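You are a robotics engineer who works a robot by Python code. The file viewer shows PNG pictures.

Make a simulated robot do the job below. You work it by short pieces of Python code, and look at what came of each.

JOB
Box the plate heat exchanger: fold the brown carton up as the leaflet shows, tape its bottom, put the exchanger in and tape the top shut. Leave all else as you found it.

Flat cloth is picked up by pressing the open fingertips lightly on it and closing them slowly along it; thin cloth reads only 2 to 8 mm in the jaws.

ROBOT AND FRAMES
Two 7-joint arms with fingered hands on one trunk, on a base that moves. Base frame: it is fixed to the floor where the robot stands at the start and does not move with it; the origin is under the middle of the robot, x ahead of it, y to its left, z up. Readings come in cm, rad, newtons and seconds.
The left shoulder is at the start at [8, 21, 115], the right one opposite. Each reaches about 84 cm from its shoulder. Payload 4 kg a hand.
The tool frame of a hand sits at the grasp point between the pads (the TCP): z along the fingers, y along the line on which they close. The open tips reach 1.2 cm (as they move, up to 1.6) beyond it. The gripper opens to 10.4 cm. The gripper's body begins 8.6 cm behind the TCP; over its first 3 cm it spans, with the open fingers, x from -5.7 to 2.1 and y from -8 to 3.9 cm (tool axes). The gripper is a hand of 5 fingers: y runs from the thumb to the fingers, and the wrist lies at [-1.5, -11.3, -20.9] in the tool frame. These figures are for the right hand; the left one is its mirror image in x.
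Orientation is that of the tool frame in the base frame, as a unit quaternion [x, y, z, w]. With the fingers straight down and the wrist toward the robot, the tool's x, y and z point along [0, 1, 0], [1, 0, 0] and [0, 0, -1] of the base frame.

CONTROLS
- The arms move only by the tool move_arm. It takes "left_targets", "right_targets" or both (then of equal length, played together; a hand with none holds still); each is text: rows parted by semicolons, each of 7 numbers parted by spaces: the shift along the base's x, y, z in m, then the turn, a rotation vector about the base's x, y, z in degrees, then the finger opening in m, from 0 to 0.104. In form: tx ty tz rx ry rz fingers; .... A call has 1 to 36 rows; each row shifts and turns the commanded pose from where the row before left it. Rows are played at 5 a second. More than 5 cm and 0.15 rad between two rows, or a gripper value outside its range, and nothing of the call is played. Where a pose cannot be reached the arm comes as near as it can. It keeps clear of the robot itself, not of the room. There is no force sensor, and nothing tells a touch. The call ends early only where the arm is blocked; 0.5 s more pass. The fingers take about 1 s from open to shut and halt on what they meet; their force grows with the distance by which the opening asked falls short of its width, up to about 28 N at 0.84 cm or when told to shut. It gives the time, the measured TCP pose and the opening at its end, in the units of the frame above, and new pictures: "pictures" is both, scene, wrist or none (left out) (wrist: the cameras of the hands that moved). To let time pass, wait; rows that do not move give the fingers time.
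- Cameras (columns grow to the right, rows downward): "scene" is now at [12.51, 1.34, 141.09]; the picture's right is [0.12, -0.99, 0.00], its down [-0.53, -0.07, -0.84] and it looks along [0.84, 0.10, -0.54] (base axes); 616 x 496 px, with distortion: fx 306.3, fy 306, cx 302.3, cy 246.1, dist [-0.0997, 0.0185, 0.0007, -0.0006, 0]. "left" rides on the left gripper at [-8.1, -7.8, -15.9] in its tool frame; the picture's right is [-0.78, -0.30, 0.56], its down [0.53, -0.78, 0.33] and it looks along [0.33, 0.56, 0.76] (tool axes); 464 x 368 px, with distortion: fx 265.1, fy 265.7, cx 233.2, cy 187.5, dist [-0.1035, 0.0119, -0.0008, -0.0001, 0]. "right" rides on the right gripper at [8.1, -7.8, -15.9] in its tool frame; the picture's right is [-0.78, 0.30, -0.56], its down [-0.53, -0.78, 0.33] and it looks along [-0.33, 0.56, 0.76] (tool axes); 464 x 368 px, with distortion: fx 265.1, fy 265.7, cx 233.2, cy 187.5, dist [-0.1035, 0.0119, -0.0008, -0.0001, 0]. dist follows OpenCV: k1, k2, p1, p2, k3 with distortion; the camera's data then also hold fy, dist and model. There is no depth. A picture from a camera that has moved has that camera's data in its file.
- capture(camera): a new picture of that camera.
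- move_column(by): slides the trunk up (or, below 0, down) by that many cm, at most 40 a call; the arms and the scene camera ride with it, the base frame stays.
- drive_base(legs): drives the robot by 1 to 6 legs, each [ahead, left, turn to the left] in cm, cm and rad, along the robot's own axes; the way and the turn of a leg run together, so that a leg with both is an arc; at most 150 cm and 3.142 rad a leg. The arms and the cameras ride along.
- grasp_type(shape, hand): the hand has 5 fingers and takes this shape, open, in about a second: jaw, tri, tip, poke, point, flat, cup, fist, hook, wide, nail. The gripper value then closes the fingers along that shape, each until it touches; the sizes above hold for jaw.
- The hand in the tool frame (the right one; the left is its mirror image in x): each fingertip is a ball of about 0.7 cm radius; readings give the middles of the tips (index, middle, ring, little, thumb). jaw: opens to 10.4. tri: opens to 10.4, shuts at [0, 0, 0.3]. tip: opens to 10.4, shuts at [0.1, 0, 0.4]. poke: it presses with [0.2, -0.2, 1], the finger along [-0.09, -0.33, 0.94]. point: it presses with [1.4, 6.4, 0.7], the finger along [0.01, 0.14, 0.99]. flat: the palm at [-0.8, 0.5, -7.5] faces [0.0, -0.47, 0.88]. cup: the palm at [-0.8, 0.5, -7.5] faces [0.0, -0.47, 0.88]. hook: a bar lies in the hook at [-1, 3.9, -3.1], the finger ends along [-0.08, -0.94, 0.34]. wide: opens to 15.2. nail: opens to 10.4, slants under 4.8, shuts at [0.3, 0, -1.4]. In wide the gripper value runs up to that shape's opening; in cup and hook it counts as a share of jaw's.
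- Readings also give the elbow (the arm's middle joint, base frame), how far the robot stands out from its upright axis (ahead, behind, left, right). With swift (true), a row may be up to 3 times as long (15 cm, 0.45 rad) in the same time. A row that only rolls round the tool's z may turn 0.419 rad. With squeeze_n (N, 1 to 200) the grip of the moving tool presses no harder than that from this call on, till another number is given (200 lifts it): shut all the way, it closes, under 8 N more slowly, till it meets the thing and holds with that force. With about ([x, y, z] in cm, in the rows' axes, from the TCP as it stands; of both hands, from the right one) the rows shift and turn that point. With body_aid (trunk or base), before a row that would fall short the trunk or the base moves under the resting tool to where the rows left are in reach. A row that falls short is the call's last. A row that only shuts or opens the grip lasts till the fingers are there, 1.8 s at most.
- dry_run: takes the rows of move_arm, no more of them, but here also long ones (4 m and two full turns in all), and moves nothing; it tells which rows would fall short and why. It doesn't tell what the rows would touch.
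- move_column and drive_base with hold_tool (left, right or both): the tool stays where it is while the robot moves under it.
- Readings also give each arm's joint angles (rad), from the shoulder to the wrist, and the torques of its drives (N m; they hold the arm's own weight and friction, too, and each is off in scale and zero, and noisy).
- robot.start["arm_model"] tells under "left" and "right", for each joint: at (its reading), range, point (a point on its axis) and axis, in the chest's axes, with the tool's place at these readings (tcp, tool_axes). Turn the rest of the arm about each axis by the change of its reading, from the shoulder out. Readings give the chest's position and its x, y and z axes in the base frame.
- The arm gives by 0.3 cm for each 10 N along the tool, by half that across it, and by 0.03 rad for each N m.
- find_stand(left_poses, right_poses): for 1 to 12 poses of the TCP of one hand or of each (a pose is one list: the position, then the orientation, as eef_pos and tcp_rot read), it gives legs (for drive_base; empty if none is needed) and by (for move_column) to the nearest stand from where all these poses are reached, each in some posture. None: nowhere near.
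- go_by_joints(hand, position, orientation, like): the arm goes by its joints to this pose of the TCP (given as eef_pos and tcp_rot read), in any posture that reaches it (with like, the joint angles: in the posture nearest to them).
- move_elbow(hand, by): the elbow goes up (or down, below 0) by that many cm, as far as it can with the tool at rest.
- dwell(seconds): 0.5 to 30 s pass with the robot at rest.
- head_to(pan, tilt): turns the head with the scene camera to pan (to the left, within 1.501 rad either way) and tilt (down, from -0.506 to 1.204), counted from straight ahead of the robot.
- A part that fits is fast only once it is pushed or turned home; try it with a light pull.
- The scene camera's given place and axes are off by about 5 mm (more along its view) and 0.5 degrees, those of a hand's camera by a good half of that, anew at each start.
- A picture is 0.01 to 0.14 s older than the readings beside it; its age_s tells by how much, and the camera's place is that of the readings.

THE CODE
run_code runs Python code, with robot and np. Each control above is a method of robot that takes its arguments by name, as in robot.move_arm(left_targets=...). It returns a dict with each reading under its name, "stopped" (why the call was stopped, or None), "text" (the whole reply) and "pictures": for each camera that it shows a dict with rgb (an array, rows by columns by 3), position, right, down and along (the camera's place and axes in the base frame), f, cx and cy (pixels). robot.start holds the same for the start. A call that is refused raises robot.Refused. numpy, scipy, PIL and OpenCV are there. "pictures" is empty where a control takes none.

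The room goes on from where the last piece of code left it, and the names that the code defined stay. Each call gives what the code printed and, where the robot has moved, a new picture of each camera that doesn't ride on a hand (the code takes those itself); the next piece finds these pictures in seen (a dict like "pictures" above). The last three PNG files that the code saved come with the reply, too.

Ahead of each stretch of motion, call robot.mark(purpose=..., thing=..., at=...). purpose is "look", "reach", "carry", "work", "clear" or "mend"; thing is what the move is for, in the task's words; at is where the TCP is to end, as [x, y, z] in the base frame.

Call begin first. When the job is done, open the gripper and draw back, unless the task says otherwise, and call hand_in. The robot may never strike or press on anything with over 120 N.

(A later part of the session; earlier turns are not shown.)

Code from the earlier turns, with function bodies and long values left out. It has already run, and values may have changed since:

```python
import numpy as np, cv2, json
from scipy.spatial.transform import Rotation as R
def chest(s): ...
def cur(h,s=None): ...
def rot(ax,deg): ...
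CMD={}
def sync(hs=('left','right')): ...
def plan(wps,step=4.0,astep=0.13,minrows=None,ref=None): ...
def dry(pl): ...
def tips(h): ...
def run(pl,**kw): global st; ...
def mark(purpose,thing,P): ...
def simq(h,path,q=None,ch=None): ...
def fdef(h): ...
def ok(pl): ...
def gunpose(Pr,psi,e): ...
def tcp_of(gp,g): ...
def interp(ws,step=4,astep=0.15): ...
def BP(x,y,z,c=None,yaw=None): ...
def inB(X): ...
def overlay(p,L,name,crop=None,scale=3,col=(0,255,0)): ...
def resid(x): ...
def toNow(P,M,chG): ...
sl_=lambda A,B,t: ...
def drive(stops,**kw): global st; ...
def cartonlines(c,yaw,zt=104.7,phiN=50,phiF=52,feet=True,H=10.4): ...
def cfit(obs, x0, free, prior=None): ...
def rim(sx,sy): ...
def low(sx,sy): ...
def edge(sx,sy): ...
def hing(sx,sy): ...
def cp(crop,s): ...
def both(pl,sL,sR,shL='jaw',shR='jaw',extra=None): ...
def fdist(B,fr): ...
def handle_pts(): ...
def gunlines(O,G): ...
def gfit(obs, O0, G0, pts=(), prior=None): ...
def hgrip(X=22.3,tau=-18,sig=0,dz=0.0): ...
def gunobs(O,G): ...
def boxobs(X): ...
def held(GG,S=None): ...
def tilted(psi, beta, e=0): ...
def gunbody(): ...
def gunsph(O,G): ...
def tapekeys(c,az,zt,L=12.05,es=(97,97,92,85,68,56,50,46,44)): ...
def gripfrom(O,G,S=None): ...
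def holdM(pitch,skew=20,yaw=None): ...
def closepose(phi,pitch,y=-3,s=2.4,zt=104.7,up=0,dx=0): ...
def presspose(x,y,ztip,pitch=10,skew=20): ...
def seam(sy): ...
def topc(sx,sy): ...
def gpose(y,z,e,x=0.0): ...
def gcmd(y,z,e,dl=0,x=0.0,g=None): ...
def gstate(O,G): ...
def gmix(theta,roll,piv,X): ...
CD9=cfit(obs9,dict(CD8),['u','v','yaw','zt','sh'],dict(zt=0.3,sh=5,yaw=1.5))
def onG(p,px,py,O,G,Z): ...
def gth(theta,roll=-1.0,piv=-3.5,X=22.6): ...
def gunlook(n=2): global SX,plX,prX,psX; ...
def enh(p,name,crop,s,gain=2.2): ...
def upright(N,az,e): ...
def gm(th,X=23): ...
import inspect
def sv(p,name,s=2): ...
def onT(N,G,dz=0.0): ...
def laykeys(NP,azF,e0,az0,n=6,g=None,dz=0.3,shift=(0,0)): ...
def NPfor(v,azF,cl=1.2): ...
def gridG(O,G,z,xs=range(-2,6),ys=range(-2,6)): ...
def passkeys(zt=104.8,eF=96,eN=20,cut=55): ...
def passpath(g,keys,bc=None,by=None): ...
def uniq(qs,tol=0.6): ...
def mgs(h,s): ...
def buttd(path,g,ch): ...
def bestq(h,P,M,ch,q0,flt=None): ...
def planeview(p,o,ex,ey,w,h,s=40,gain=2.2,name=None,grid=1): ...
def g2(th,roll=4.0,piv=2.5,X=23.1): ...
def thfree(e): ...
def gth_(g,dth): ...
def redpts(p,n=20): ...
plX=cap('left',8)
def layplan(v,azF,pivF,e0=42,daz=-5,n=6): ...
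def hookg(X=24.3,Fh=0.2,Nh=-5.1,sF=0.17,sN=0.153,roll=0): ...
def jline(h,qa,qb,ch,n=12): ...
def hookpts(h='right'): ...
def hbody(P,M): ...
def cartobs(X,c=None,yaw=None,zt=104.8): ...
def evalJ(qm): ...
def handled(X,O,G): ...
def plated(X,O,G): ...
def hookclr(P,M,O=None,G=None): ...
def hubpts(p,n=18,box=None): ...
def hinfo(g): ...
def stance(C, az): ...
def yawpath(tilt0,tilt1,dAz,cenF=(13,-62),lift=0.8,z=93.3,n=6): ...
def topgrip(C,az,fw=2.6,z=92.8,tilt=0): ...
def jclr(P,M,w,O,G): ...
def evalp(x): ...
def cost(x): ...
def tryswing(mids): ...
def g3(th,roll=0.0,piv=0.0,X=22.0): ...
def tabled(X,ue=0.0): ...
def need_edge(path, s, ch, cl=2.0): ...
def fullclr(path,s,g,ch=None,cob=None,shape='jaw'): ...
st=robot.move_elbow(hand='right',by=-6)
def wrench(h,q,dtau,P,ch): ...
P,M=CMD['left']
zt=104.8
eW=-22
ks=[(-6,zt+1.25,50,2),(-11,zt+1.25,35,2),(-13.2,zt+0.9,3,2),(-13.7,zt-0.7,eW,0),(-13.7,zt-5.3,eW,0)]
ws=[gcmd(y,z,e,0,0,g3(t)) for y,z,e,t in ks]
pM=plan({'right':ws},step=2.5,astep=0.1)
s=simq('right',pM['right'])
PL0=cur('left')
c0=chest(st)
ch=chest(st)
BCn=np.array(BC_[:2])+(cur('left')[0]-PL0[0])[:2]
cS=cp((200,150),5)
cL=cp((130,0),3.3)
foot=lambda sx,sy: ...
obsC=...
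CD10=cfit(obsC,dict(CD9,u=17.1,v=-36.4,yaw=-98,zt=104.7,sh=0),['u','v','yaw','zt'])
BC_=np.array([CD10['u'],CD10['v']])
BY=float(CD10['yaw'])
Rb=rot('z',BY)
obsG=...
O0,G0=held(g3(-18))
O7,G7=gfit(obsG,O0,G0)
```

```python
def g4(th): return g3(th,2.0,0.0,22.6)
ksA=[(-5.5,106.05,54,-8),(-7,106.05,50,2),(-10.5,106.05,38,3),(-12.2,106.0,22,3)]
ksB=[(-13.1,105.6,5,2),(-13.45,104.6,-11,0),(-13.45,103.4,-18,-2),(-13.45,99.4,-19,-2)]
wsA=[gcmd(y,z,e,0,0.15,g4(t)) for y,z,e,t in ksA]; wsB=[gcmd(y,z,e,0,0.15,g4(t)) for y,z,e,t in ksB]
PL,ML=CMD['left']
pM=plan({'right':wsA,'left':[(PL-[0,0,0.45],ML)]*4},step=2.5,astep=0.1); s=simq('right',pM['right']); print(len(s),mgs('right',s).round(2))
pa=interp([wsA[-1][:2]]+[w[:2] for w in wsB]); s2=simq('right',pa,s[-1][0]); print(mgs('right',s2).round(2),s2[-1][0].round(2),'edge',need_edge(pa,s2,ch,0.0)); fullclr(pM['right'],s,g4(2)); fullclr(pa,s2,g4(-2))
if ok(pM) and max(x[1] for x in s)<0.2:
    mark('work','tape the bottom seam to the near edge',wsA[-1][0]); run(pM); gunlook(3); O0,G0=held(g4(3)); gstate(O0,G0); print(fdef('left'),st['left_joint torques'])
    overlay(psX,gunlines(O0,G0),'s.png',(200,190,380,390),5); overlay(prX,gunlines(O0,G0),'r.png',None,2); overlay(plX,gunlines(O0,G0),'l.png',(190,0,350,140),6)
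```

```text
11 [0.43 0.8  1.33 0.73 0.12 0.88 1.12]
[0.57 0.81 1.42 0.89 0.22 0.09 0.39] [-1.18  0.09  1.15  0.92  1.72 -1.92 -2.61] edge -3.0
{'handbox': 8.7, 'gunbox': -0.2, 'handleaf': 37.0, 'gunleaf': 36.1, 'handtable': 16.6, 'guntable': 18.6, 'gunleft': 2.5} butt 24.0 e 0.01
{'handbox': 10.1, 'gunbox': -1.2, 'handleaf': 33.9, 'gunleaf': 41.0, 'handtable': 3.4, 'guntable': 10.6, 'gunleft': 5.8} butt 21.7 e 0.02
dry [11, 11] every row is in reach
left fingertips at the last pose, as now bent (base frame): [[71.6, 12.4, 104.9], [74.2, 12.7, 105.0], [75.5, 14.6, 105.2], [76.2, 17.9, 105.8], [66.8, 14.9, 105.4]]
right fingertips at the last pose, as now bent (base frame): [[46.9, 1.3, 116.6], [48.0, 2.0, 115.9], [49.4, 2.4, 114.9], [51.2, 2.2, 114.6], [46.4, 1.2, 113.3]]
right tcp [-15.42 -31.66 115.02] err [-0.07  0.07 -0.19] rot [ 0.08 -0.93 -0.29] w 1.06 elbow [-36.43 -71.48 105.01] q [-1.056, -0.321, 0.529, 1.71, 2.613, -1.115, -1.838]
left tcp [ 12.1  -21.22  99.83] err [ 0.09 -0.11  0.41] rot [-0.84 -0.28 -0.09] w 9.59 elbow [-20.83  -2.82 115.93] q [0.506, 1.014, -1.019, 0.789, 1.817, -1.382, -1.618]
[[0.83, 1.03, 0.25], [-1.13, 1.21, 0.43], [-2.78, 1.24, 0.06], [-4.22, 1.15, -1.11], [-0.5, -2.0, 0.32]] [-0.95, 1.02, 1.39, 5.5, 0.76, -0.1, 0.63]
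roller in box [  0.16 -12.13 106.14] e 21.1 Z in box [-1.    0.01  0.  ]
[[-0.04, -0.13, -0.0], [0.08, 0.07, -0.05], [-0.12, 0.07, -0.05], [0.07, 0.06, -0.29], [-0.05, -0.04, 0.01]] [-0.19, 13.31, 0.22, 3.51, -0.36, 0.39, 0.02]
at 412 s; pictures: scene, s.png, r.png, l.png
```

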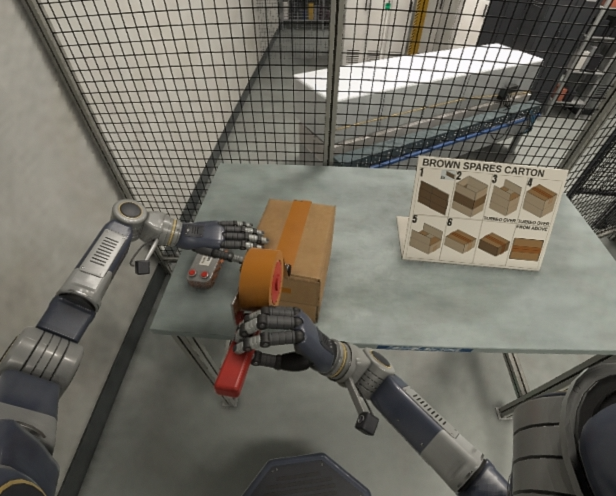

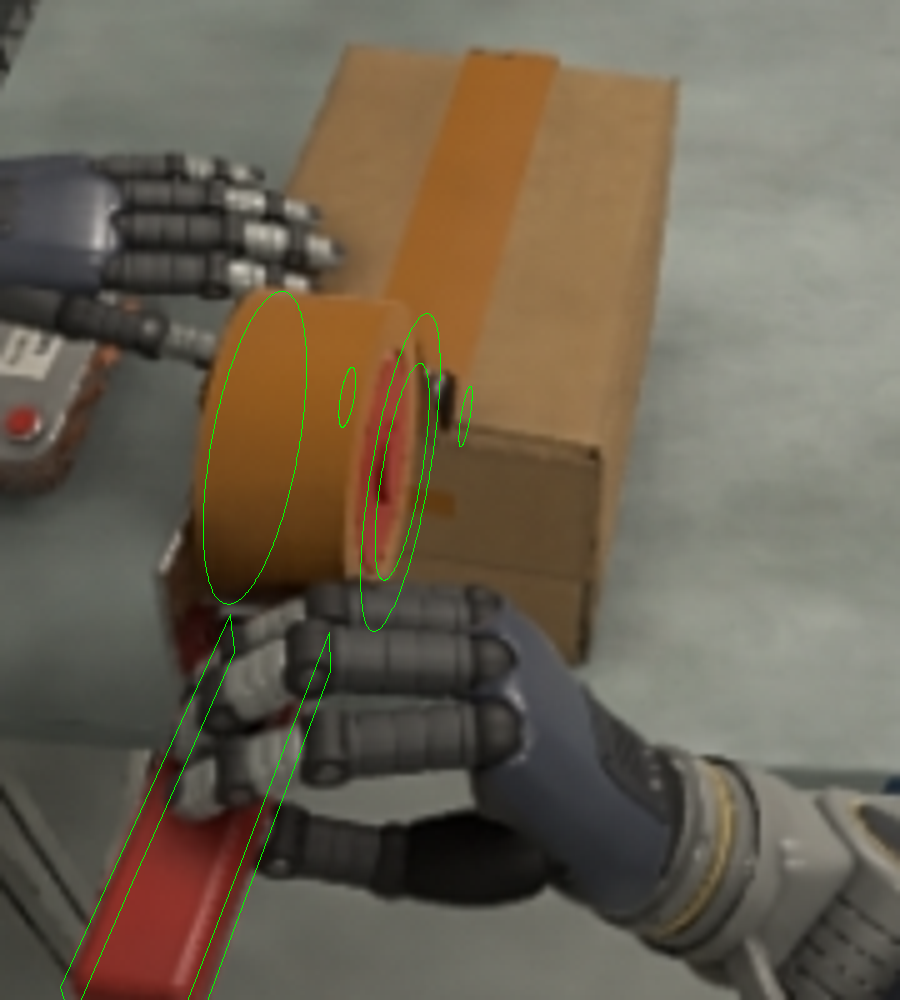

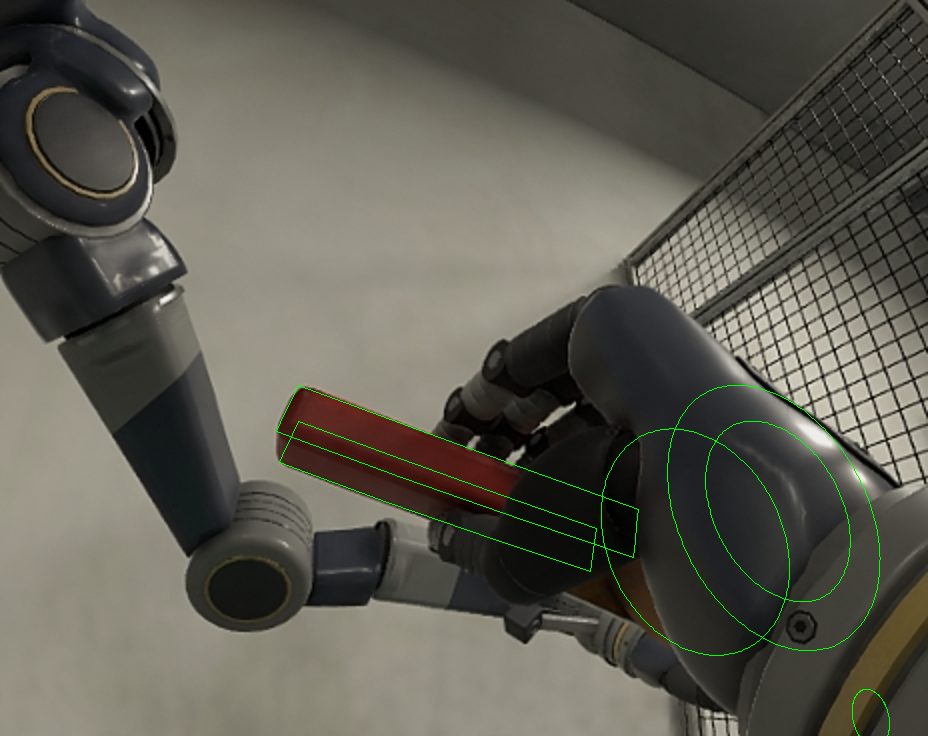

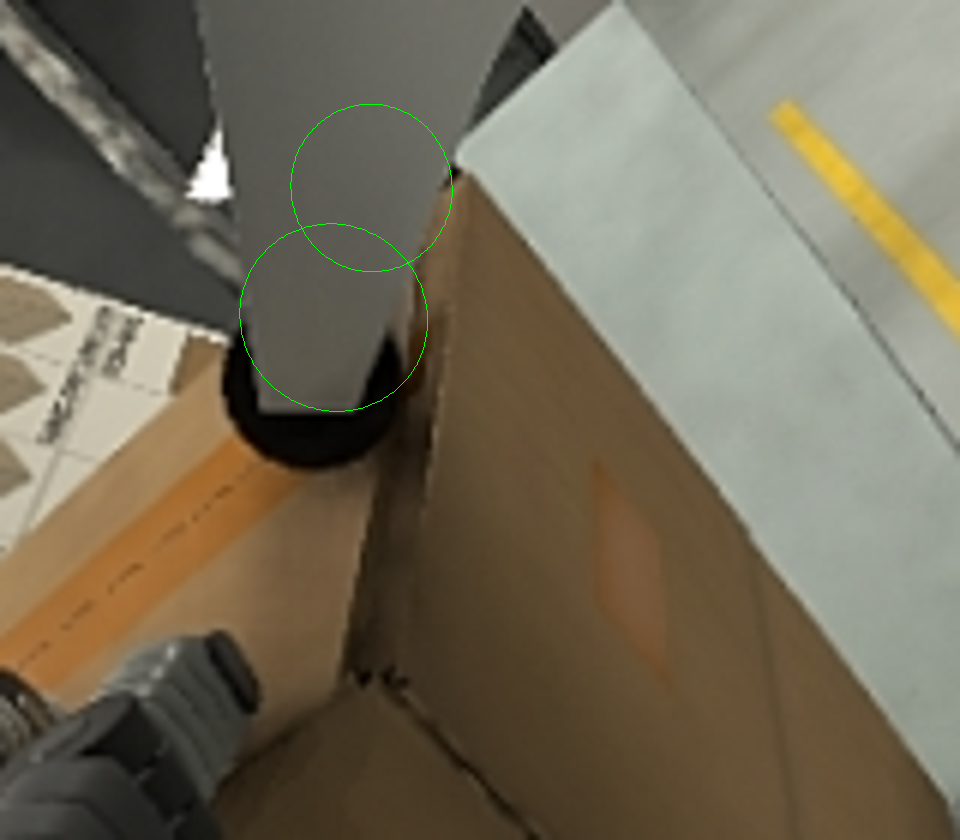

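```python
wsB=[gcmd(y-0.1,z,e,0,0.35,g4(t)) for y,z,e,t in ksB]; PL,ML=CMD['left']
pM=plan({'right':wsB,'left':[(PL-[0,0,0.7],ML)]*4},step=[2.2,2.2,1.5,0.9],astep=0.1); s=simq('right',pM['right']); print(len(s),mgs('right',s).round(2)); fullclr(pM['right'],s,g4(-2))
if ok(pM) and max(x[1] for x in s)<0.2:
    mark('work','tape the near end wall',wsB[-1][0]); run(pM); gunlook(4); O0,G0=held(g4(-2)); gstate(O0,G0); print(fdef('left'),st['left_joint torques'])
    overlay(psX,gunlines(O0,G0),'s.png',(200,190,380,420),4.5); overlay(prX,gunlines(O0,G0),'r.png',None,2); overlay(plX,gunlines(O0,G0),'l.png',(210,0,370,140),6)
```

```text
16 [0.77 0.83 1.66 0.9  0.28 0.12 0.39]
{'handbox': 10.3, 'gunbox': -0.9, 'handleaf': 33.9, 'gunleaf': 40.9, 'handtable': 3.5, 'guntable': 10.7, 'gunleft': 6.1} butt 21.5 e 0.00
dry [16, 16] every row is in reach
left fingertips at the last pose, as now bent (base frame): [[71.6, 12.7, 104.2], [74.2, 12.8, 104.1], [75.5, 14.6, 104.5], [76.2, 17.9, 105.1], [66.9, 14.9, 104.7]]
right fingertips at the last pose, as now bent (base frame): [[43.5, 0.1, 93.2], [44.8, 1.1, 94.2], [46.2, 1.7, 95.0], [47.8, 1.4, 95.8], [45.9, 1.0, 91.1]]
right tcp [-17.6  -31.44  92.74] err [ 0.09  0.16 -0.06] rot [-0.01  0.71 -0.07] w 0.14 elbow [-32.88 -60.66 102.82] q [-1.009, 0.049, 0.902, 0.93, 1.803, -1.88, -2.609]
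left tcp [ 12.05 -21.25  99.69] err [ 0.04 -0.13  0.97] rot [-2.27 -0.56  0.03] w 0.0 elbow [-21.15  -3.27 115.48] q [0.501, 1.004, -1.007, 0.768, 1.831, -1.386, -1.642]
[[0.53, 0.97, 0.43], [-1.08, -0.35, -0.1], [-2.64, 0.52, -0.18], [-4.18, 0.36, -1.25], [2.97, -0.83, -0.31]] [-0.34, 5.41, 0.66, 6.48, 1.46, -1.04, -0.22]
roller in box [  0.19 -13.41  99.08] e -18.3 Z in box [-1.  0. -0.]
[[-0.02, -0.01, 0.05], [0.08, 0.07, -0.05], [0.02, -0.04, -0.06], [0.07, 0.06, -0.29], [-0.05, -0.04, 0.01]] [-0.36, 10.59, -2.01, 1.15, -2.42, 0.21, -0.24]
at 416 s; pictures: scene, s.png, r.png, l.png
```

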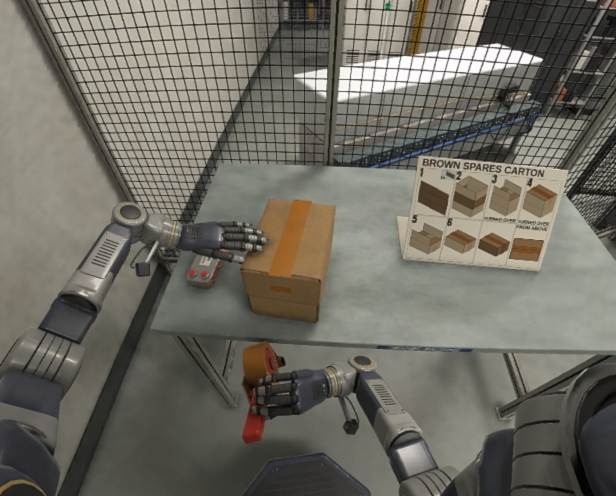

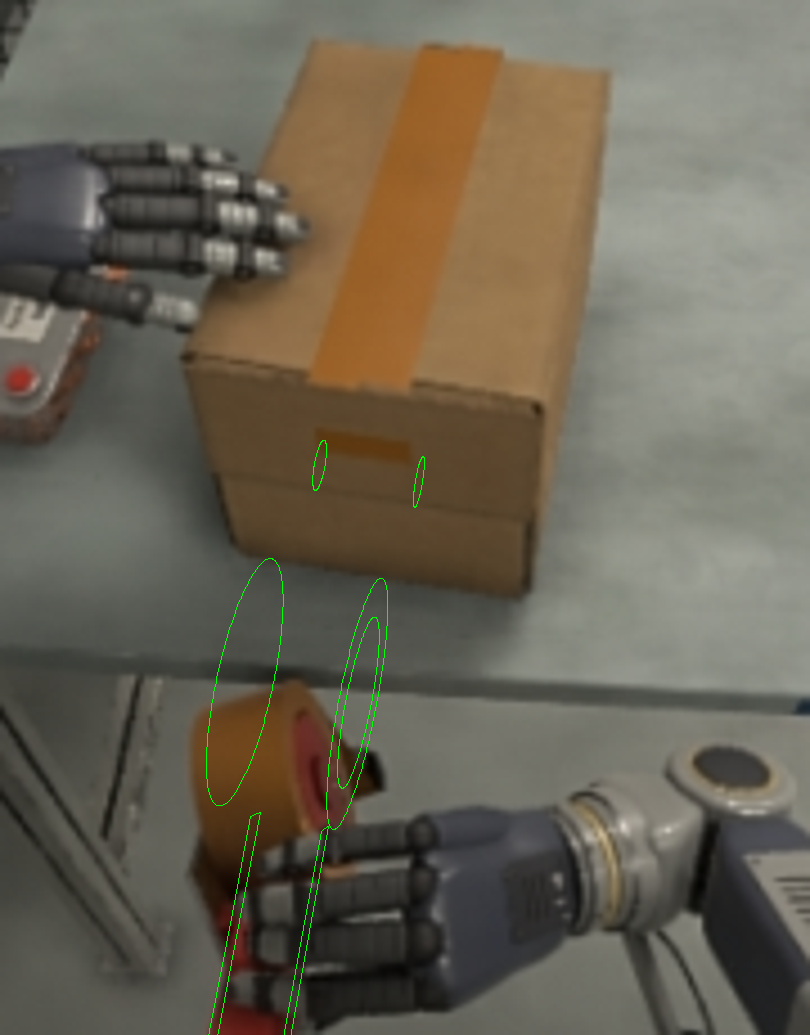

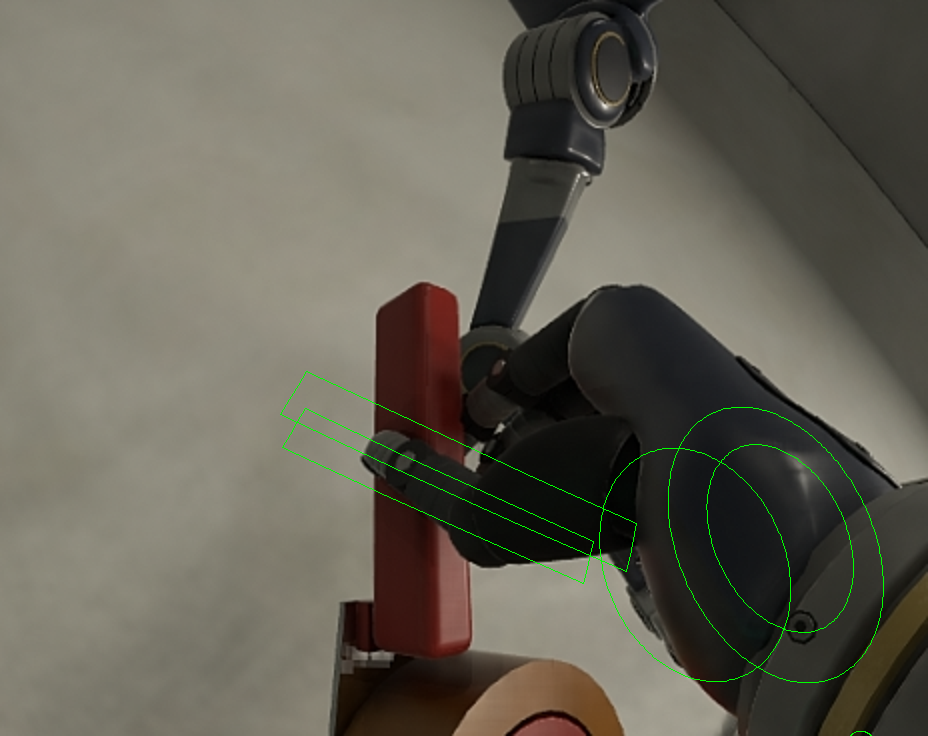

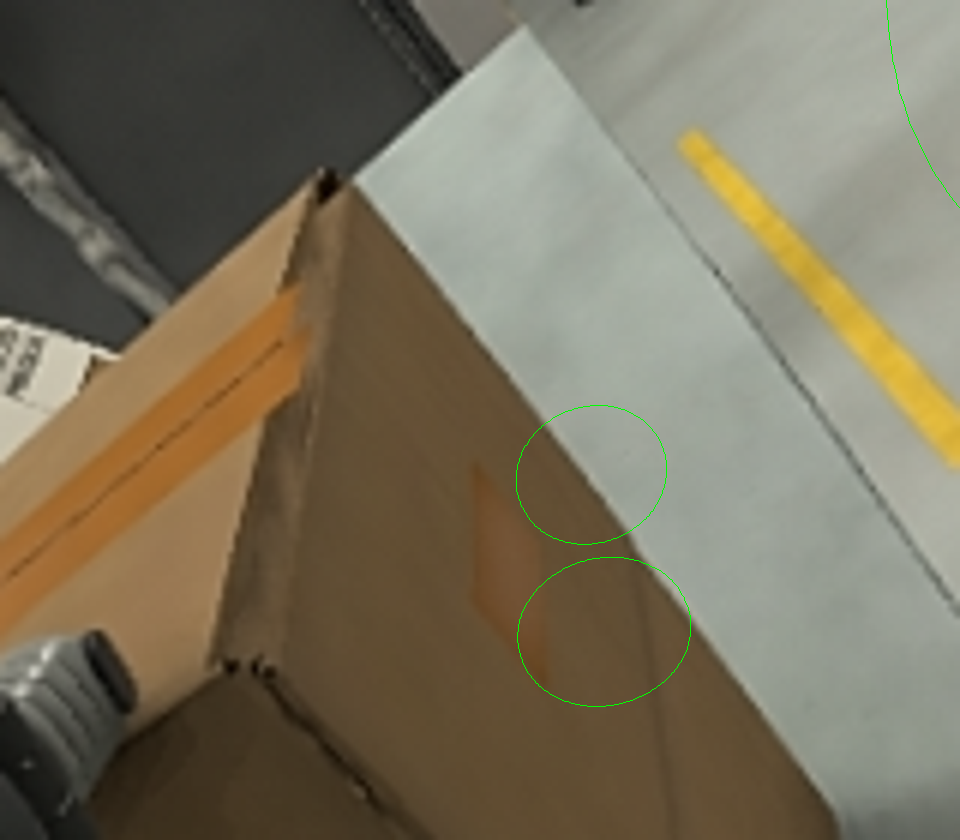

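```python
cS=cp((200,190),4.5); c8=cp((0,0),2)
obsG=[(prX,'handle',[c8(*x) for x in ((378,310),(422,283),(452,291),(459,330),(376,400),(374,560),(374,645),(430,657),(470,645),(470,580))]),(prX,'hub',[c8(*x) for x in ((505,733),(530,714),(560,711),(585,730))]),(prX,'face',[c8(*x) for x in ((445,730),(500,675),(560,662),(605,690),(622,730))]),
 (psX,'roll',[cS(*x) for x in ((197,708),(250,692),(297,680),(190,770),(203,850),(335,745))]),(psX,'hub',[cS(*x) for x in ((303,710),(293,740),(330,750),(305,800))]),(psX,'roller',[cS(*x) for x in ((372,750),(384,775),(380,792))])]
O0,G0=held(g3(-68,-10,0,22.6)); print(O0); O7,G7=gfit(obsG,O0,G0); gstate(O7,G7); GG19=gripfrom(O7,G7); print('CoM',(O7+G7@[11.5,3.6,0]).round(1),'pinch',cur('right')[0].round(1))
overlay(psX,gunlines(O7,G7),'s.png',(200,300,380,470),5); overlay(prX,gunlines(O7,G7),'r.png',None,2)
print([(G7.T@(t-O7)).round(2).tolist() for t in tips('right')])
```

```text
[ -3.57 -36.41  75.71]
O [ -3.71 -31.85  75.28] X [-0.7   0.02  0.72] Y [0.68 0.34 0.65] rms 1.23 max 3.2
roller in box [ -1.35 -21.31  75.28] e 46.0 Z in box [-0.9  -0.36 -0.25]
grip [22.2   2.02 -0.85] rot vs nominal [-18.2 -19.5 -63.8]
CoM [ -9.3 -30.4  85.9] pinch [-17.6 -31.4  92.7]
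[[23.28, 1.86, -0.38], [21.55, 2.93, -1.08], [21.92, 4.65, -1.38], [21.33, 5.93, -2.63], [22.29, -1.08, -0.76]]
at 416 s; pictures: s.png, r.png
```

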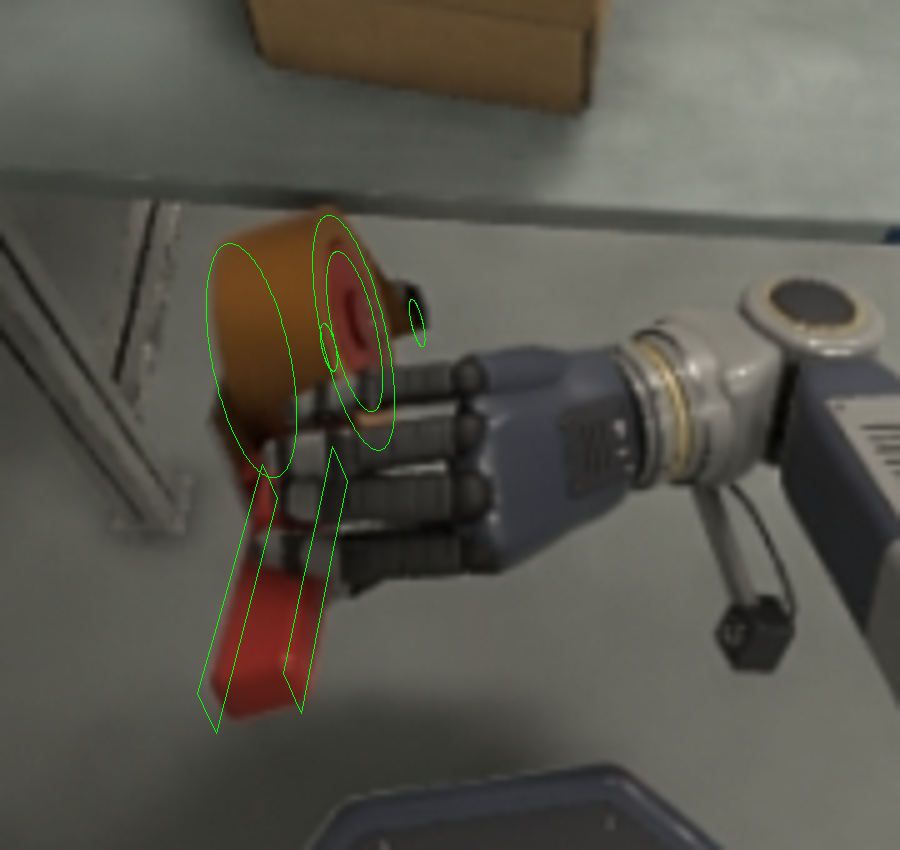

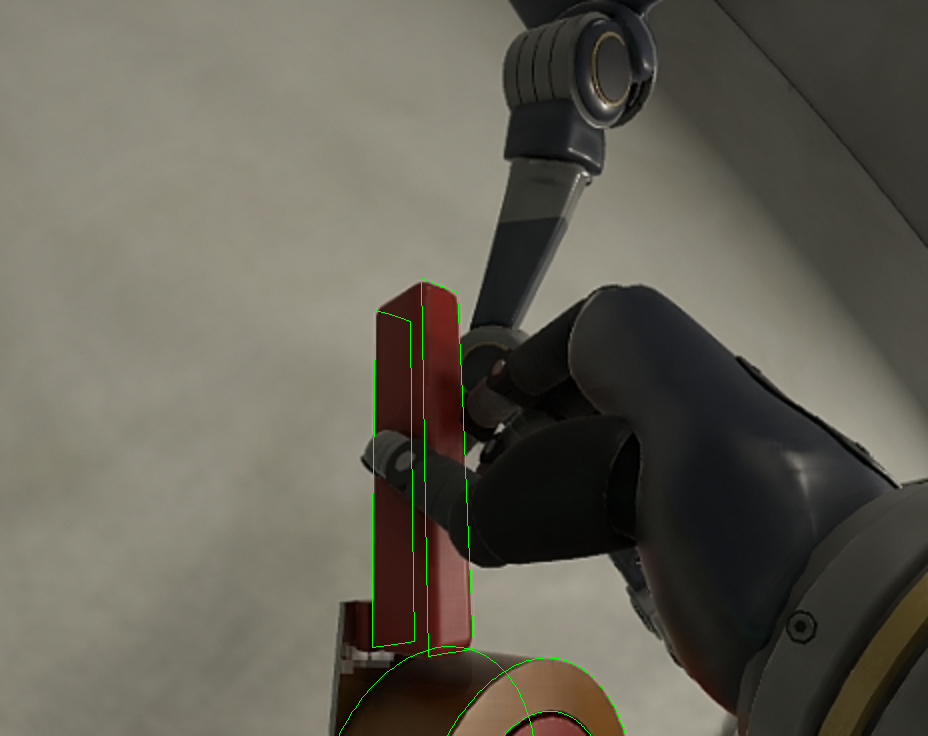

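```python
P0,M0=CMD['right']; Zb=-Rb[:,0]; piv=O7+G7@[22.8,0.4,-0.5]
def rolled(dh,d):
    Rr=R.from_rotvec(Zb*np.radians(dh)).as_matrix(); return (piv+np.array(d)+Rr@(P0-piv),Rr@M0,0.0)
ws=[rolled(25,[-1.5,0,1.5]),rolled(60,[-1.5,-1,9]),rolled(90,[1,-5,21])]
pM=plan({'right':ws},step=2.0,astep=0.075); s=simq('right',pM['right']); print(len(s),mgs('right',s).round(2),s[-1][0].round(2),s[-1][2].round(0),'e %.1f'%max(x[1] for x in s))
for g in (GG19,g3(-40,-8,-8),g3(-15)): fullclr(pM['right'][8:] if g is not GG19 else pM['right'],s[8:] if g is not GG19 else s,g)
r=dry(pM)
```

```text
22 [0.66 0.51 1.67 0.78 0.   0.13 0.43] [-0.52 -0.64 -0.03  1.79  2.86 -0.97 -1.56] [-47. -74. 110.] e 0.0
{'handbox': 10.9, 'gunbox': 8.7, 'handleaf': 34.6, 'gunleaf': 46.9, 'handtable': 4.2, 'guntable': 3.2, 'gunleft': 20.2} butt 21.3 e 0.01
{'handbox': 15.2, 'gunbox': 9.2, 'handleaf': 40.7, 'gunleaf': 47.2, 'handtable': 10.5, 'guntable': 4.2, 'gunleft': 19.5} butt 21.5 e 0.01
{'handbox': 15.2, 'gunbox': 4.4, 'handleaf': 40.7, 'gunleaf': 41.1, 'handtable': 10.5, 'guntable': -1.0, 'gunleft': 15.9} butt 20.5 e 0.01
dry [22] every row is in reach
right fingertips at the last pose, as now bent (base frame): [[47.3, -3.7, 112.5], [47.0, -3.9, 110.3], [48.3, -3.1, 109.4], [49.1, -3.4, 107.8], [45.2, -5.7, 113.4]]
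at 416 s; pictures: scene
```

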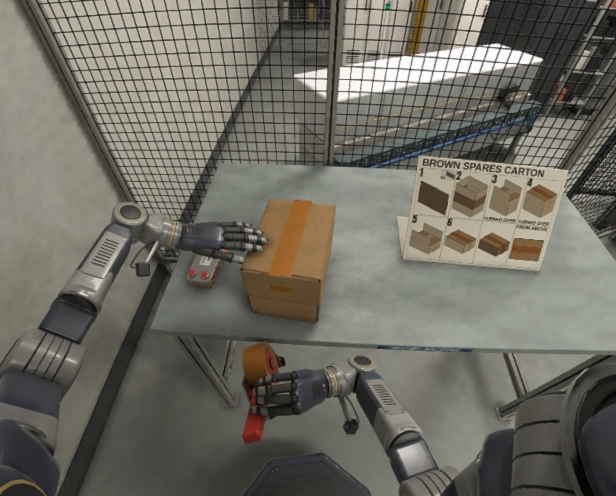

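```python
mark('mend','tape gun: let it hang plumb and lift it',ws[-1][0]); run({'right':pM['right'][:14]}); gunlook(3)
O0,G0=held(g3(-35,-5,-5,22.6)); gstate(O0,G0)
overlay(psX,gunlines(O0,G0),'s.png',(200,250,400,470),4.5); overlay(prX,gunlines(O0,G0),'r.png',None,2)
```

```text
right tcp [-19.28 -32.43  99.04] err [-0.03 -0.02 -0.07] rot [-0.21  0.16  0.04] w 0.01 elbow [-35.57 -70.51 104.21] q [-1.086, -0.269, 0.335, 1.096, 2.864, -1.475, -2.152]
[[0.34, 1.11, 0.59], [-1.14, -0.36, -0.04], [-2.64, 0.52, -0.18], [-4.18, 0.36, -1.25], [2.63, -0.88, 0.02]] [-1.05, 2.61, 1.43, 7.36, 0.69, -1.67, 0.13]
roller in box [  0.77 -29.87  77.48] e 70.5 Z in box [-0.99 -0.14 -0.02]
at 419 s; pictures: scene, s.png, r.png
```

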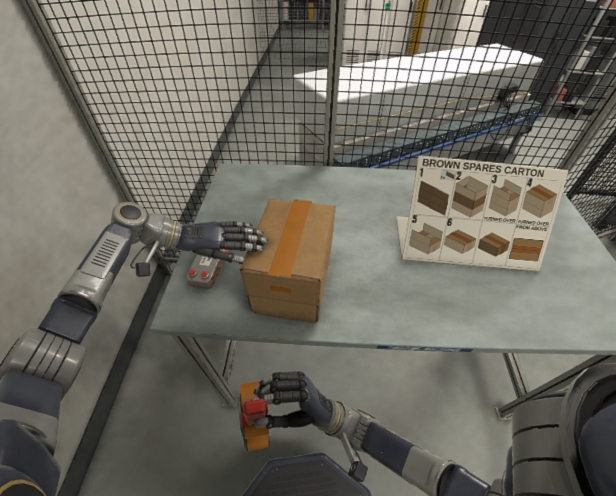

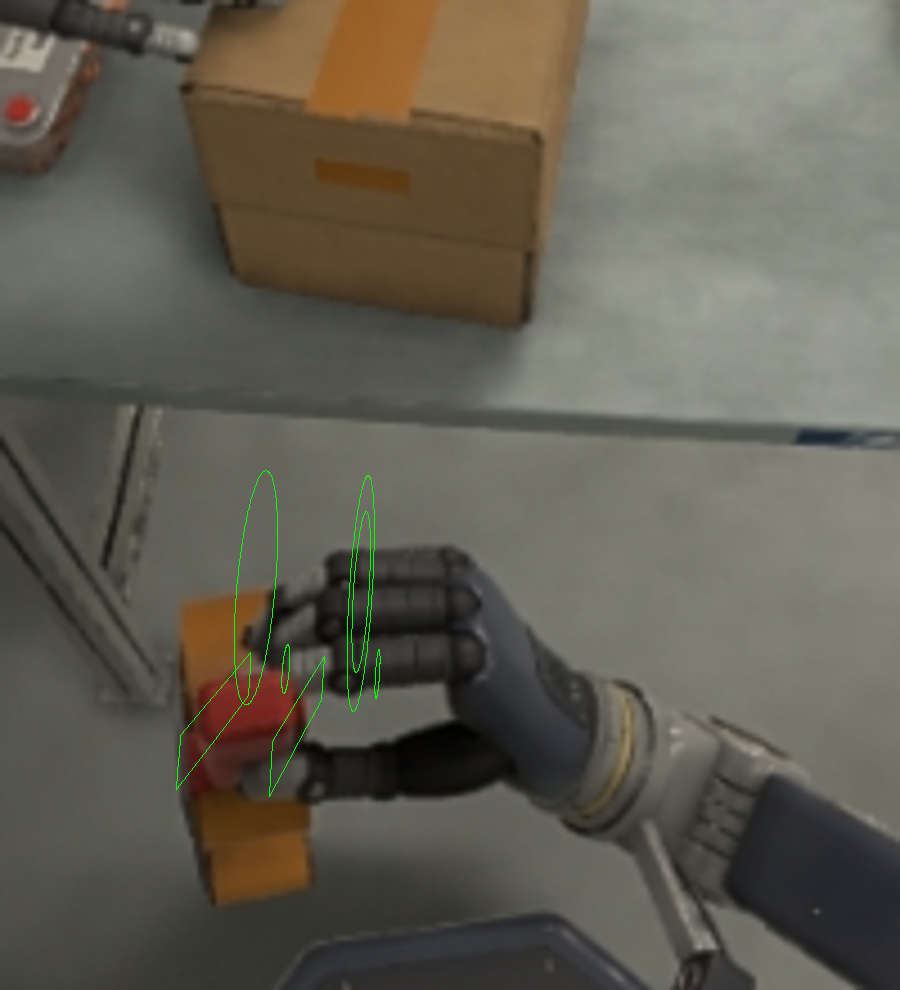

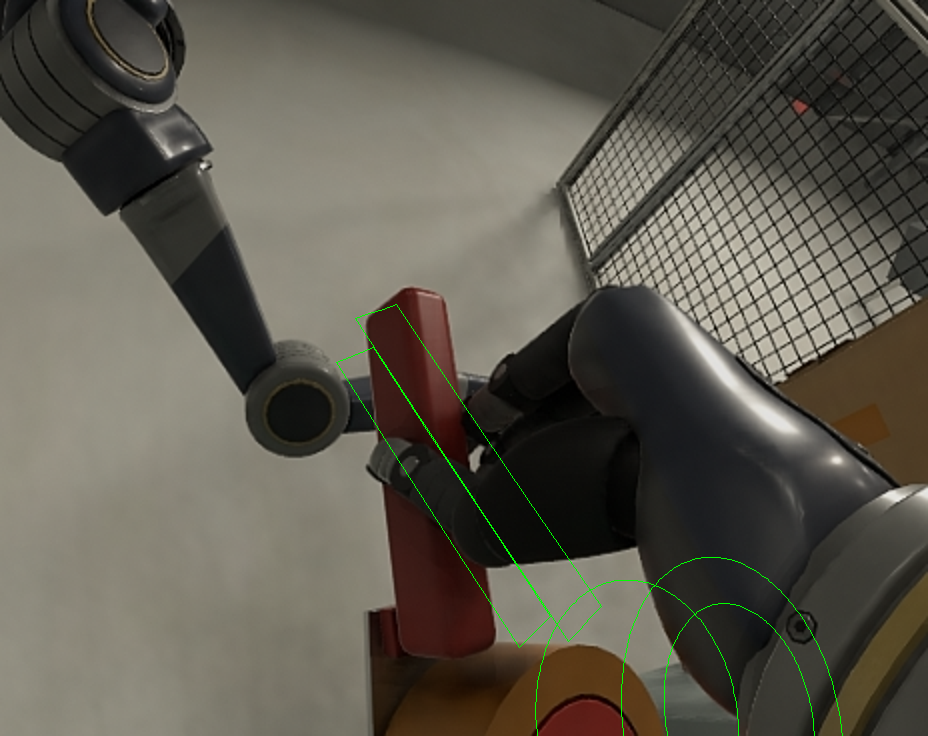

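```python
cS=cp((200,250),4.5)
obsG=[(prX,'handle',[c8(*x) for x in ((367,320),(405,289),(443,294),(455,350),(372,390),(390,560),(399,645),(450,657),(494,645),(488,580))]),(prX,'hub',[c8(*x) for x in ((543,730),(560,703),(590,696),(620,708),(632,730))]),(prX,'face',[c8(*x) for x in ((490,730),(520,675),(580,646),(635,675),(660,720))]),
 (psX,'roll',[cS(*x) for x in ((181,603),(225,595),(268,587),(184,700))]),(psX,'roller',[cS(*x) for x in ((213,903),(265,896),(313,886),(310,850))])]
O0,G0=held(g3(-58,-12,-15,22.4)); O7,G7=gfit(obsG,O0,G0); gstate(O7,G7); GG20=gripfrom(O7,G7); print([(G7.T@(t-O7)).round(2).tolist() for t in tips('right')])
overlay(psX,gunlines(O7,G7),'s.png',(200,330,380,480),5)
qR=np.array(st['right_joint angles'])
for azP,NPk in ((-22,(8,-54)),(-35,(8,-53)),(-10,(7,-54))):
    Gk=gunpose([0,0,0],azP,137.7)[1]; Ok=np.r_[NPk,87.35]
    ks=[(O7+[3,-4,17],sl_(G7,gunpose([0,0,0],azP,100)[1],0.4)),gunpose([NPk[0]-3,NPk[1]+3,92.5],azP,103),gunpose([*NPk,87.7],azP,113),gunpose([*NPk,87.3],azP,126),(Ok,Gk)]
    ws=[(*tcp_of(k,GG20),0.0) for k in ks]
    pM=plan({'right':ws},step=[3,3,2,2,2],astep=0.09); s=simq('right',pM['right']); print(azP,len(s),mgs('right',s).round(2),s[-1][0].round(2),s[-1][2].round(0)); fullclr(pM['right'],s,GG20)
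    Pg,Mg=tcp_of((Ok,Gk),hgrip(22.1,-18)); s2=simq('right',interp([ws[-1][:2],(Pg,Mg)]),s[-1][0]); print('    regrip e %.1f'%max(x[1] for x in s2),mgs('right',s2).round(2),s2[-1][0].round(2),jclr(Pg,Mg,0.08,Ok,Gk))
```

```text
O [-22.88 -30.22  77.06] X [ 0.08 -0.08  0.99] Y [ 0.96  0.28 -0.05] rms 1.15 max 3.0
roller in box [ -0.3  -40.52  77.06] e 95.0 Z in box [-0.91 -0.41  0.1 ]
grip [22.3   1.73 -0.89] rot vs nominal [-18.2 -17.6 -57.5]
[[23.46, 1.93, -0.35], [21.52, 2.63, -1.03], [21.72, 4.32, -1.38], [20.95, 5.53, -2.59], [22.54, -1.01, -0.54]]
-22 28 [0.   0.53 0.62 0.63 0.   0.67 0.89] [-1.87 -0.58  1.79  1.06  2.86 -0.58 -1.07] [-26. -77. 107.]
{'handbox': 9.6, 'gunbox': 0.1, 'handleaf': 5.9, 'gunleaf': 9.1, 'handtable': 6.6, 'guntable': -0.6, 'gunleft': 15.5} butt 24.0 e 2.29
    regrip e 1.9 [0.   0.37 0.8  1.03 0.   1.47 2.07] [-1.85 -0.79  1.47  1.19  2.86 -0.28  0.21] [2.6, 1.6, 0.6, 7.6, 7.3, 12.3]
-35 29 [1.   0.48 1.47 0.61 0.   0.67 0.88] [-0.16  0.33  1.01  1.1   1.69 -0.91 -0.79] [-24. -57. 104.]
{'handbox': 9.8, 'gunbox': 1.2, 'handleaf': 8.5, 'gunleaf': 8.8, 'handtable': 6.6, 'guntable': -0.6, 'gunleft': 16.4} butt 24.0 e 0.01
    regrip e 0.0 [1.58 1.36 1.56 1.11 1.19 1.16 2.13] [-0.28  0.21  0.9   1.38  1.17 -0.7   0.87] [2.6, 1.6, 0.6, 7.6, 8.5, 14.2]
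-10 28 [0.   0.49 0.76 0.65 0.   0.67 0.9 ] [-1.87 -0.66  1.67  1.08  2.86 -0.61 -0.98] [-25. -79. 109.]
{'handbox': 9.4, 'gunbox': -0.7, 'handleaf': 6.5, 'gunleaf': 11.3, 'handtable': 6.6, 'guntable': -0.6, 'gunleft': 14.5} butt 24.0 e 4.48
    regrip e 4.0 [0.   0.3  0.92 1.06 0.   1.43 2.16] [-1.87 -0.85  1.4   1.2   2.86 -0.39  0.25] [2.6, 1.6, 0.6, 7.6, 9.1, 9.3]
at 419 s; pictures: s.png
```

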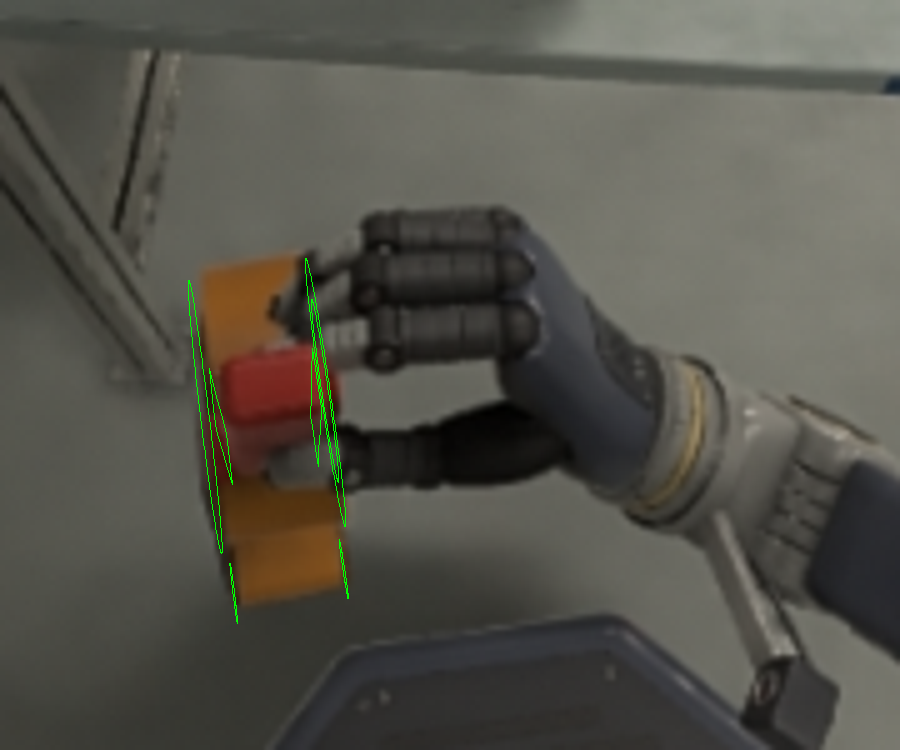

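```python
azP=-35; NPk=(8,-55.5); Gk=gunpose([0,0,0],azP,137.7)[1]; Ok=np.r_[NPk,87.35]
ks=[(O7+[3,-9,16],sl_(G7,gunpose([0,0,0],azP,100)[1],0.45)),gunpose([NPk[0]-6,NPk[1]+1,93],azP,102),gunpose([*NPk,89.5],azP,111)]
ws=[(*tcp_of(k,GG20),0.0) for k in ks]
pM=plan({'right':ws},step=[3,3,2.5],astep=0.09); s=simq('right',pM['right']); print(len(s),mgs('right',s).round(2),s[-1][0].round(2),s[-1][2].round(0)); fullclr(pM['right'],s,GG20)
if ok(pM) and max(x[1] for x in s)<0.3:
    mark('mend','tape gun: stand it on the table for a fresh grip',tcp_of((Ok,Gk),GG20)[0]); run(pM); gunlook(3); O0,G0=held(GG20)
    overlay(psX,gunlines(O0,G0),'s.png',(300,170,480,360),5); overlay(prX,gunlines(O0,G0),'r.png',None,2); overlay(plX,gunlines(O0,G0),'l.png',(220,0,400,130),5)
```

```text
22 [0.4  0.36 0.74 0.62 0.   0.63 0.88] [-1.47 -0.2   1.82  1.38  2.57 -0.78 -1.42] [-33. -67. 103.]
{'handbox': 14.0, 'gunbox': 7.2, 'handleaf': 18.7, 'gunleaf': 13.0, 'handtable': 10.6, 'guntable': 1.8, 'gunleft': 20.6} butt 23.6 e 0.02
dry [22] every row is in reach
right fingertips at the last pose, as now bent (base frame): [[87.2, -15.6, 110.6], [86.8, -16.3, 108.5], [88.5, -17.0, 108.1], [89.0, -18.3, 107.0], [84.1, -15.1, 110.8]]
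right tcp [ 15.3  -61.71 109.54] err [-0.06  0.03 -0.16] rot [ 0.04 -0.17  0.16] w 0.01 elbow [-31.5  -60.57 102.67] q [0.019, 0.077, 0.597, 1.388, 2.169, -0.946, -1.211]
[[0.35, 1.22, 0.6], [-0.96, -0.33, -0.02], [-2.64, 0.52, -0.18], [-4.21, 0.1, -1.12], [2.63, -0.79, 0.05]] [-0.81, 7.56, 0.56, 9.0, 1.37, -0.82, 0.24]
at 424 s; pictures: scene, s.png, r.png, l.png
```

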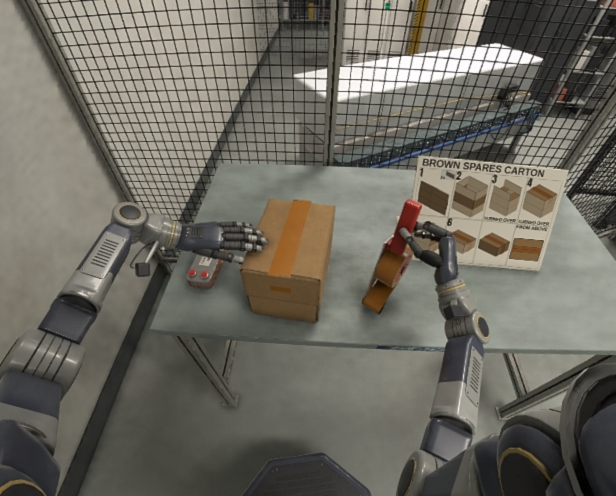

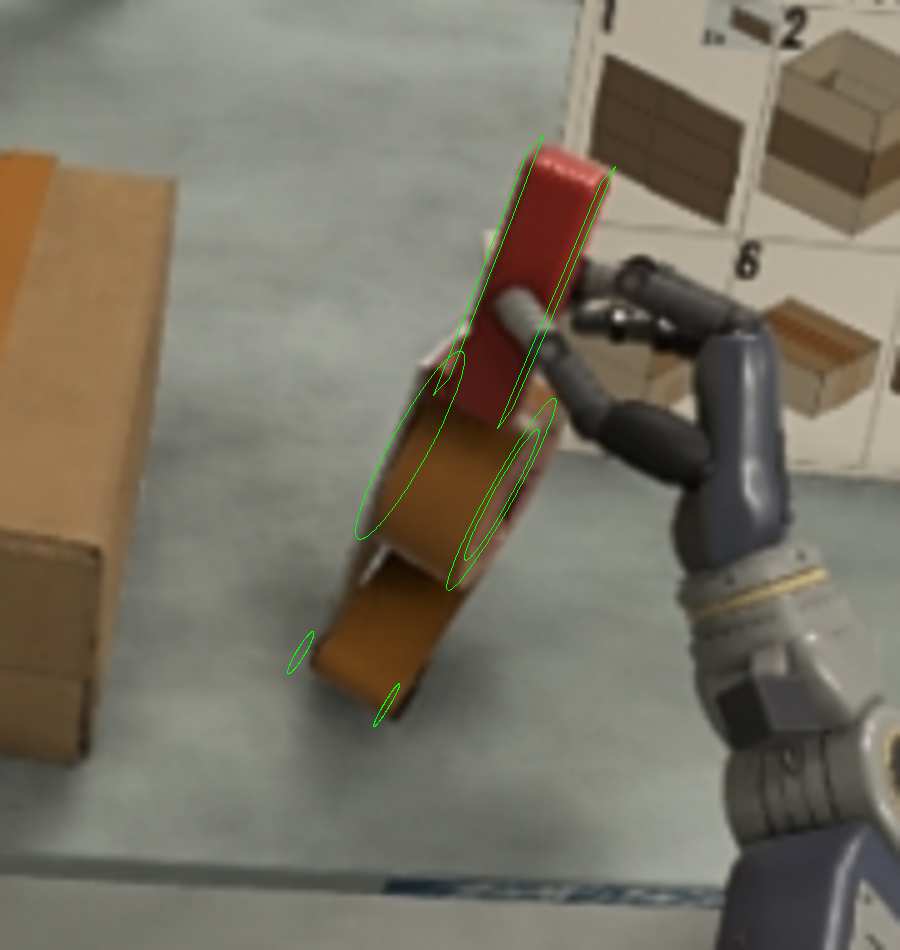

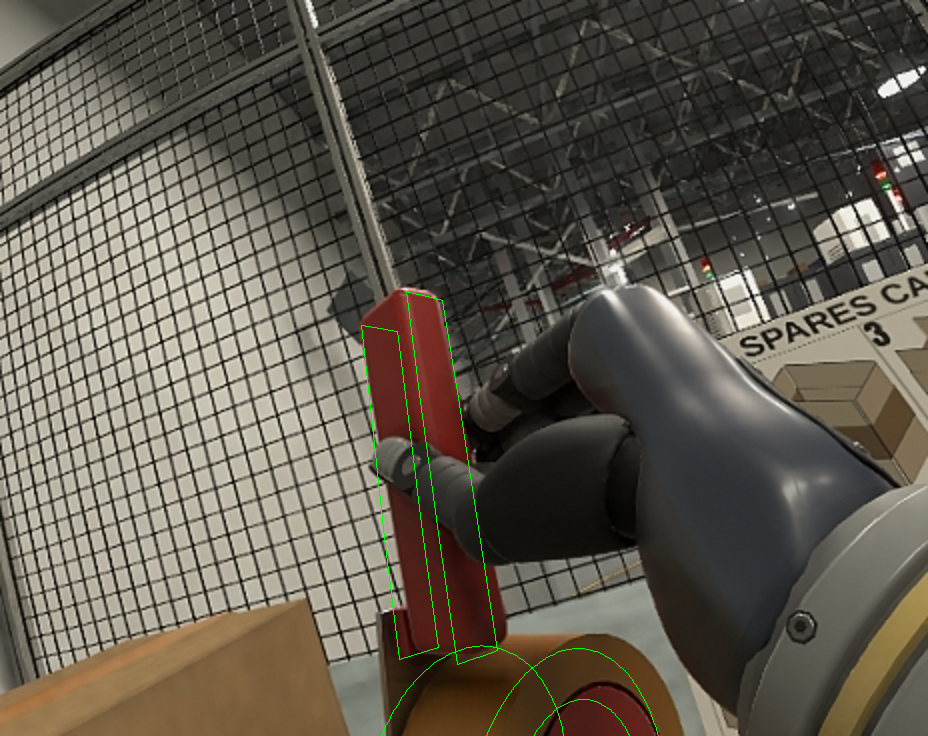

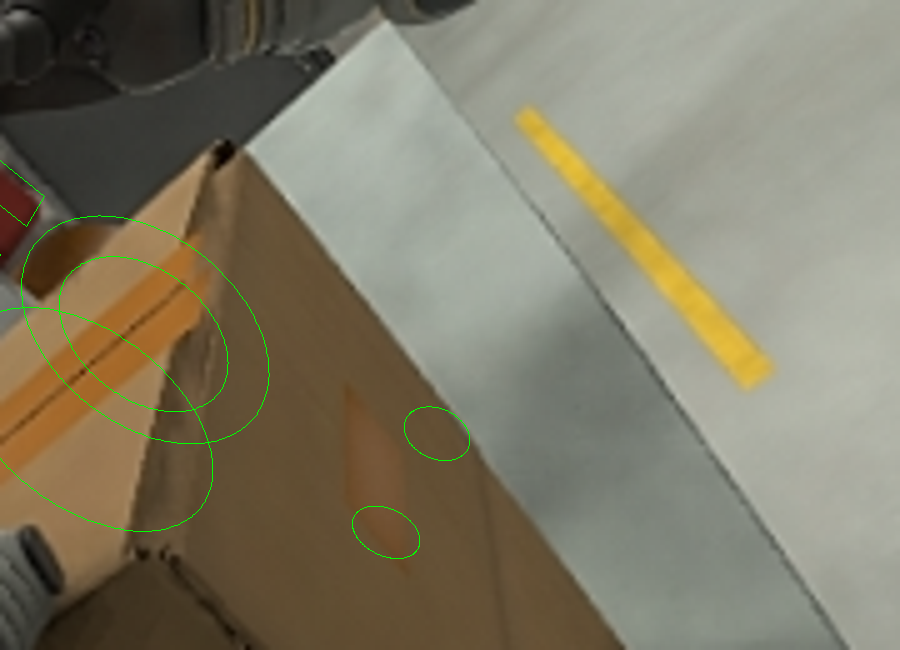

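```python
cS=cp((300,170),5)
obsG=[(prX,'handle',[c8(*x) for x in ((363,322),(402,289),(437,294),(452,350),(372,390),(398,560),(412,648),(460,655),(506,640),(495,570))]),(prX,'hub',[c8(*x) for x in ((548,730),(570,695),(600,683),(635,695),(655,730))]),(prX,'face',[c8(*x) for x in ((505,730),(540,670),(605,635),(660,665),(680,715))]),
 (psX,'roller',[cS(*x) for x in ((312,665),(350,695),(395,720),(415,690))]),(psX,'handle',[cS(*x) for x in ((538,148),(575,152),(610,178),(500,240),(560,310),(455,380),(505,420))])]
O7,G7=gfit(obsG,O0,G0); GG21=gripfrom(O7,G7); print(G7.round(2))
azP=-34; NPk=O7[:2]+[0.5,0]; Gk=gunpose([0,0,0],azP,137.7)[1]; Ok=np.r_[NPk,87.3]
ks=[gunpose([*NPk,87.4],azP,116),gunpose([*NPk,87.2],azP,127),(Ok,Gk)]
ws=[(*tcp_of(k,GG21),0.0) for k in ks]
pM=plan({'right':ws},step=2.2,astep=0.09); s=simq('right',pM['right']); print(len(s),mgs('right',s).round(2),s[-1][0].round(2)); fullclr(pM['right'],s,GG21)
if ok(pM) and max(x[1] for x in s)<0.3:
    run(pM); gunlook(3)
    overlay(psX,gunlines(Ok,Gk),'s.png',(320,170,500,360),5); overlay(prX,gunlines(Ok,Gk),'r.png',None,2)
```

```text
O [  8.57 -56.69  89.11] X [ 0.26 -0.17  0.95] Y [ 0.76 -0.57 -0.31] rms 0.98 max 2.6
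grip [22.03  1.66 -0.56] rot vs nominal [-16.2 -16.1 -54.8]
[[ 0.26  0.76  0.59]
 [-0.16 -0.57  0.8 ]
 [ 0.95 -0.31 -0.03]]
9 [1.62 1.27 1.95 0.94 0.73 0.99 1.83] [ 0.24  0.35  0.57  0.97  1.79 -0.92 -0.74]
{'handbox': 15.8, 'gunbox': 10.1, 'handleaf': 6.7, 'gunleaf': 6.1, 'handtable': 6.2, 'guntable': -0.6, 'gunleft': 27.0} butt 63.3 e 0.00
dry [9] every row is in reach
right fingertips at the last pose, as now bent (base frame): [[96.8, -17.7, 101.4], [95.5, -18.0, 99.7], [96.6, -18.6, 98.3], [96.4, -19.7, 96.8], [94.2, -17.4, 103.1]]
right tcp [ 23.15 -66.73 101.09] err [-0.03  0.15  0.19] rot [0.14 0.13 0.13] w 0.01 elbow [-22.53 -60.78 103.91] q [0.215, 0.358, 0.63, 0.984, 1.749, -0.939, -0.714]
[[0.43, 1.25, 0.54], [-0.96, -0.33, -0.02], [-2.64, 0.52, -0.18], [-4.21, 0.1, -1.12], [2.67, -0.62, -0.13]] [-0.71, 7.59, 0.28, 5.92, 0.28, -0.25, -0.06]
at 426 s; pictures: scene, s.png, r.png
```

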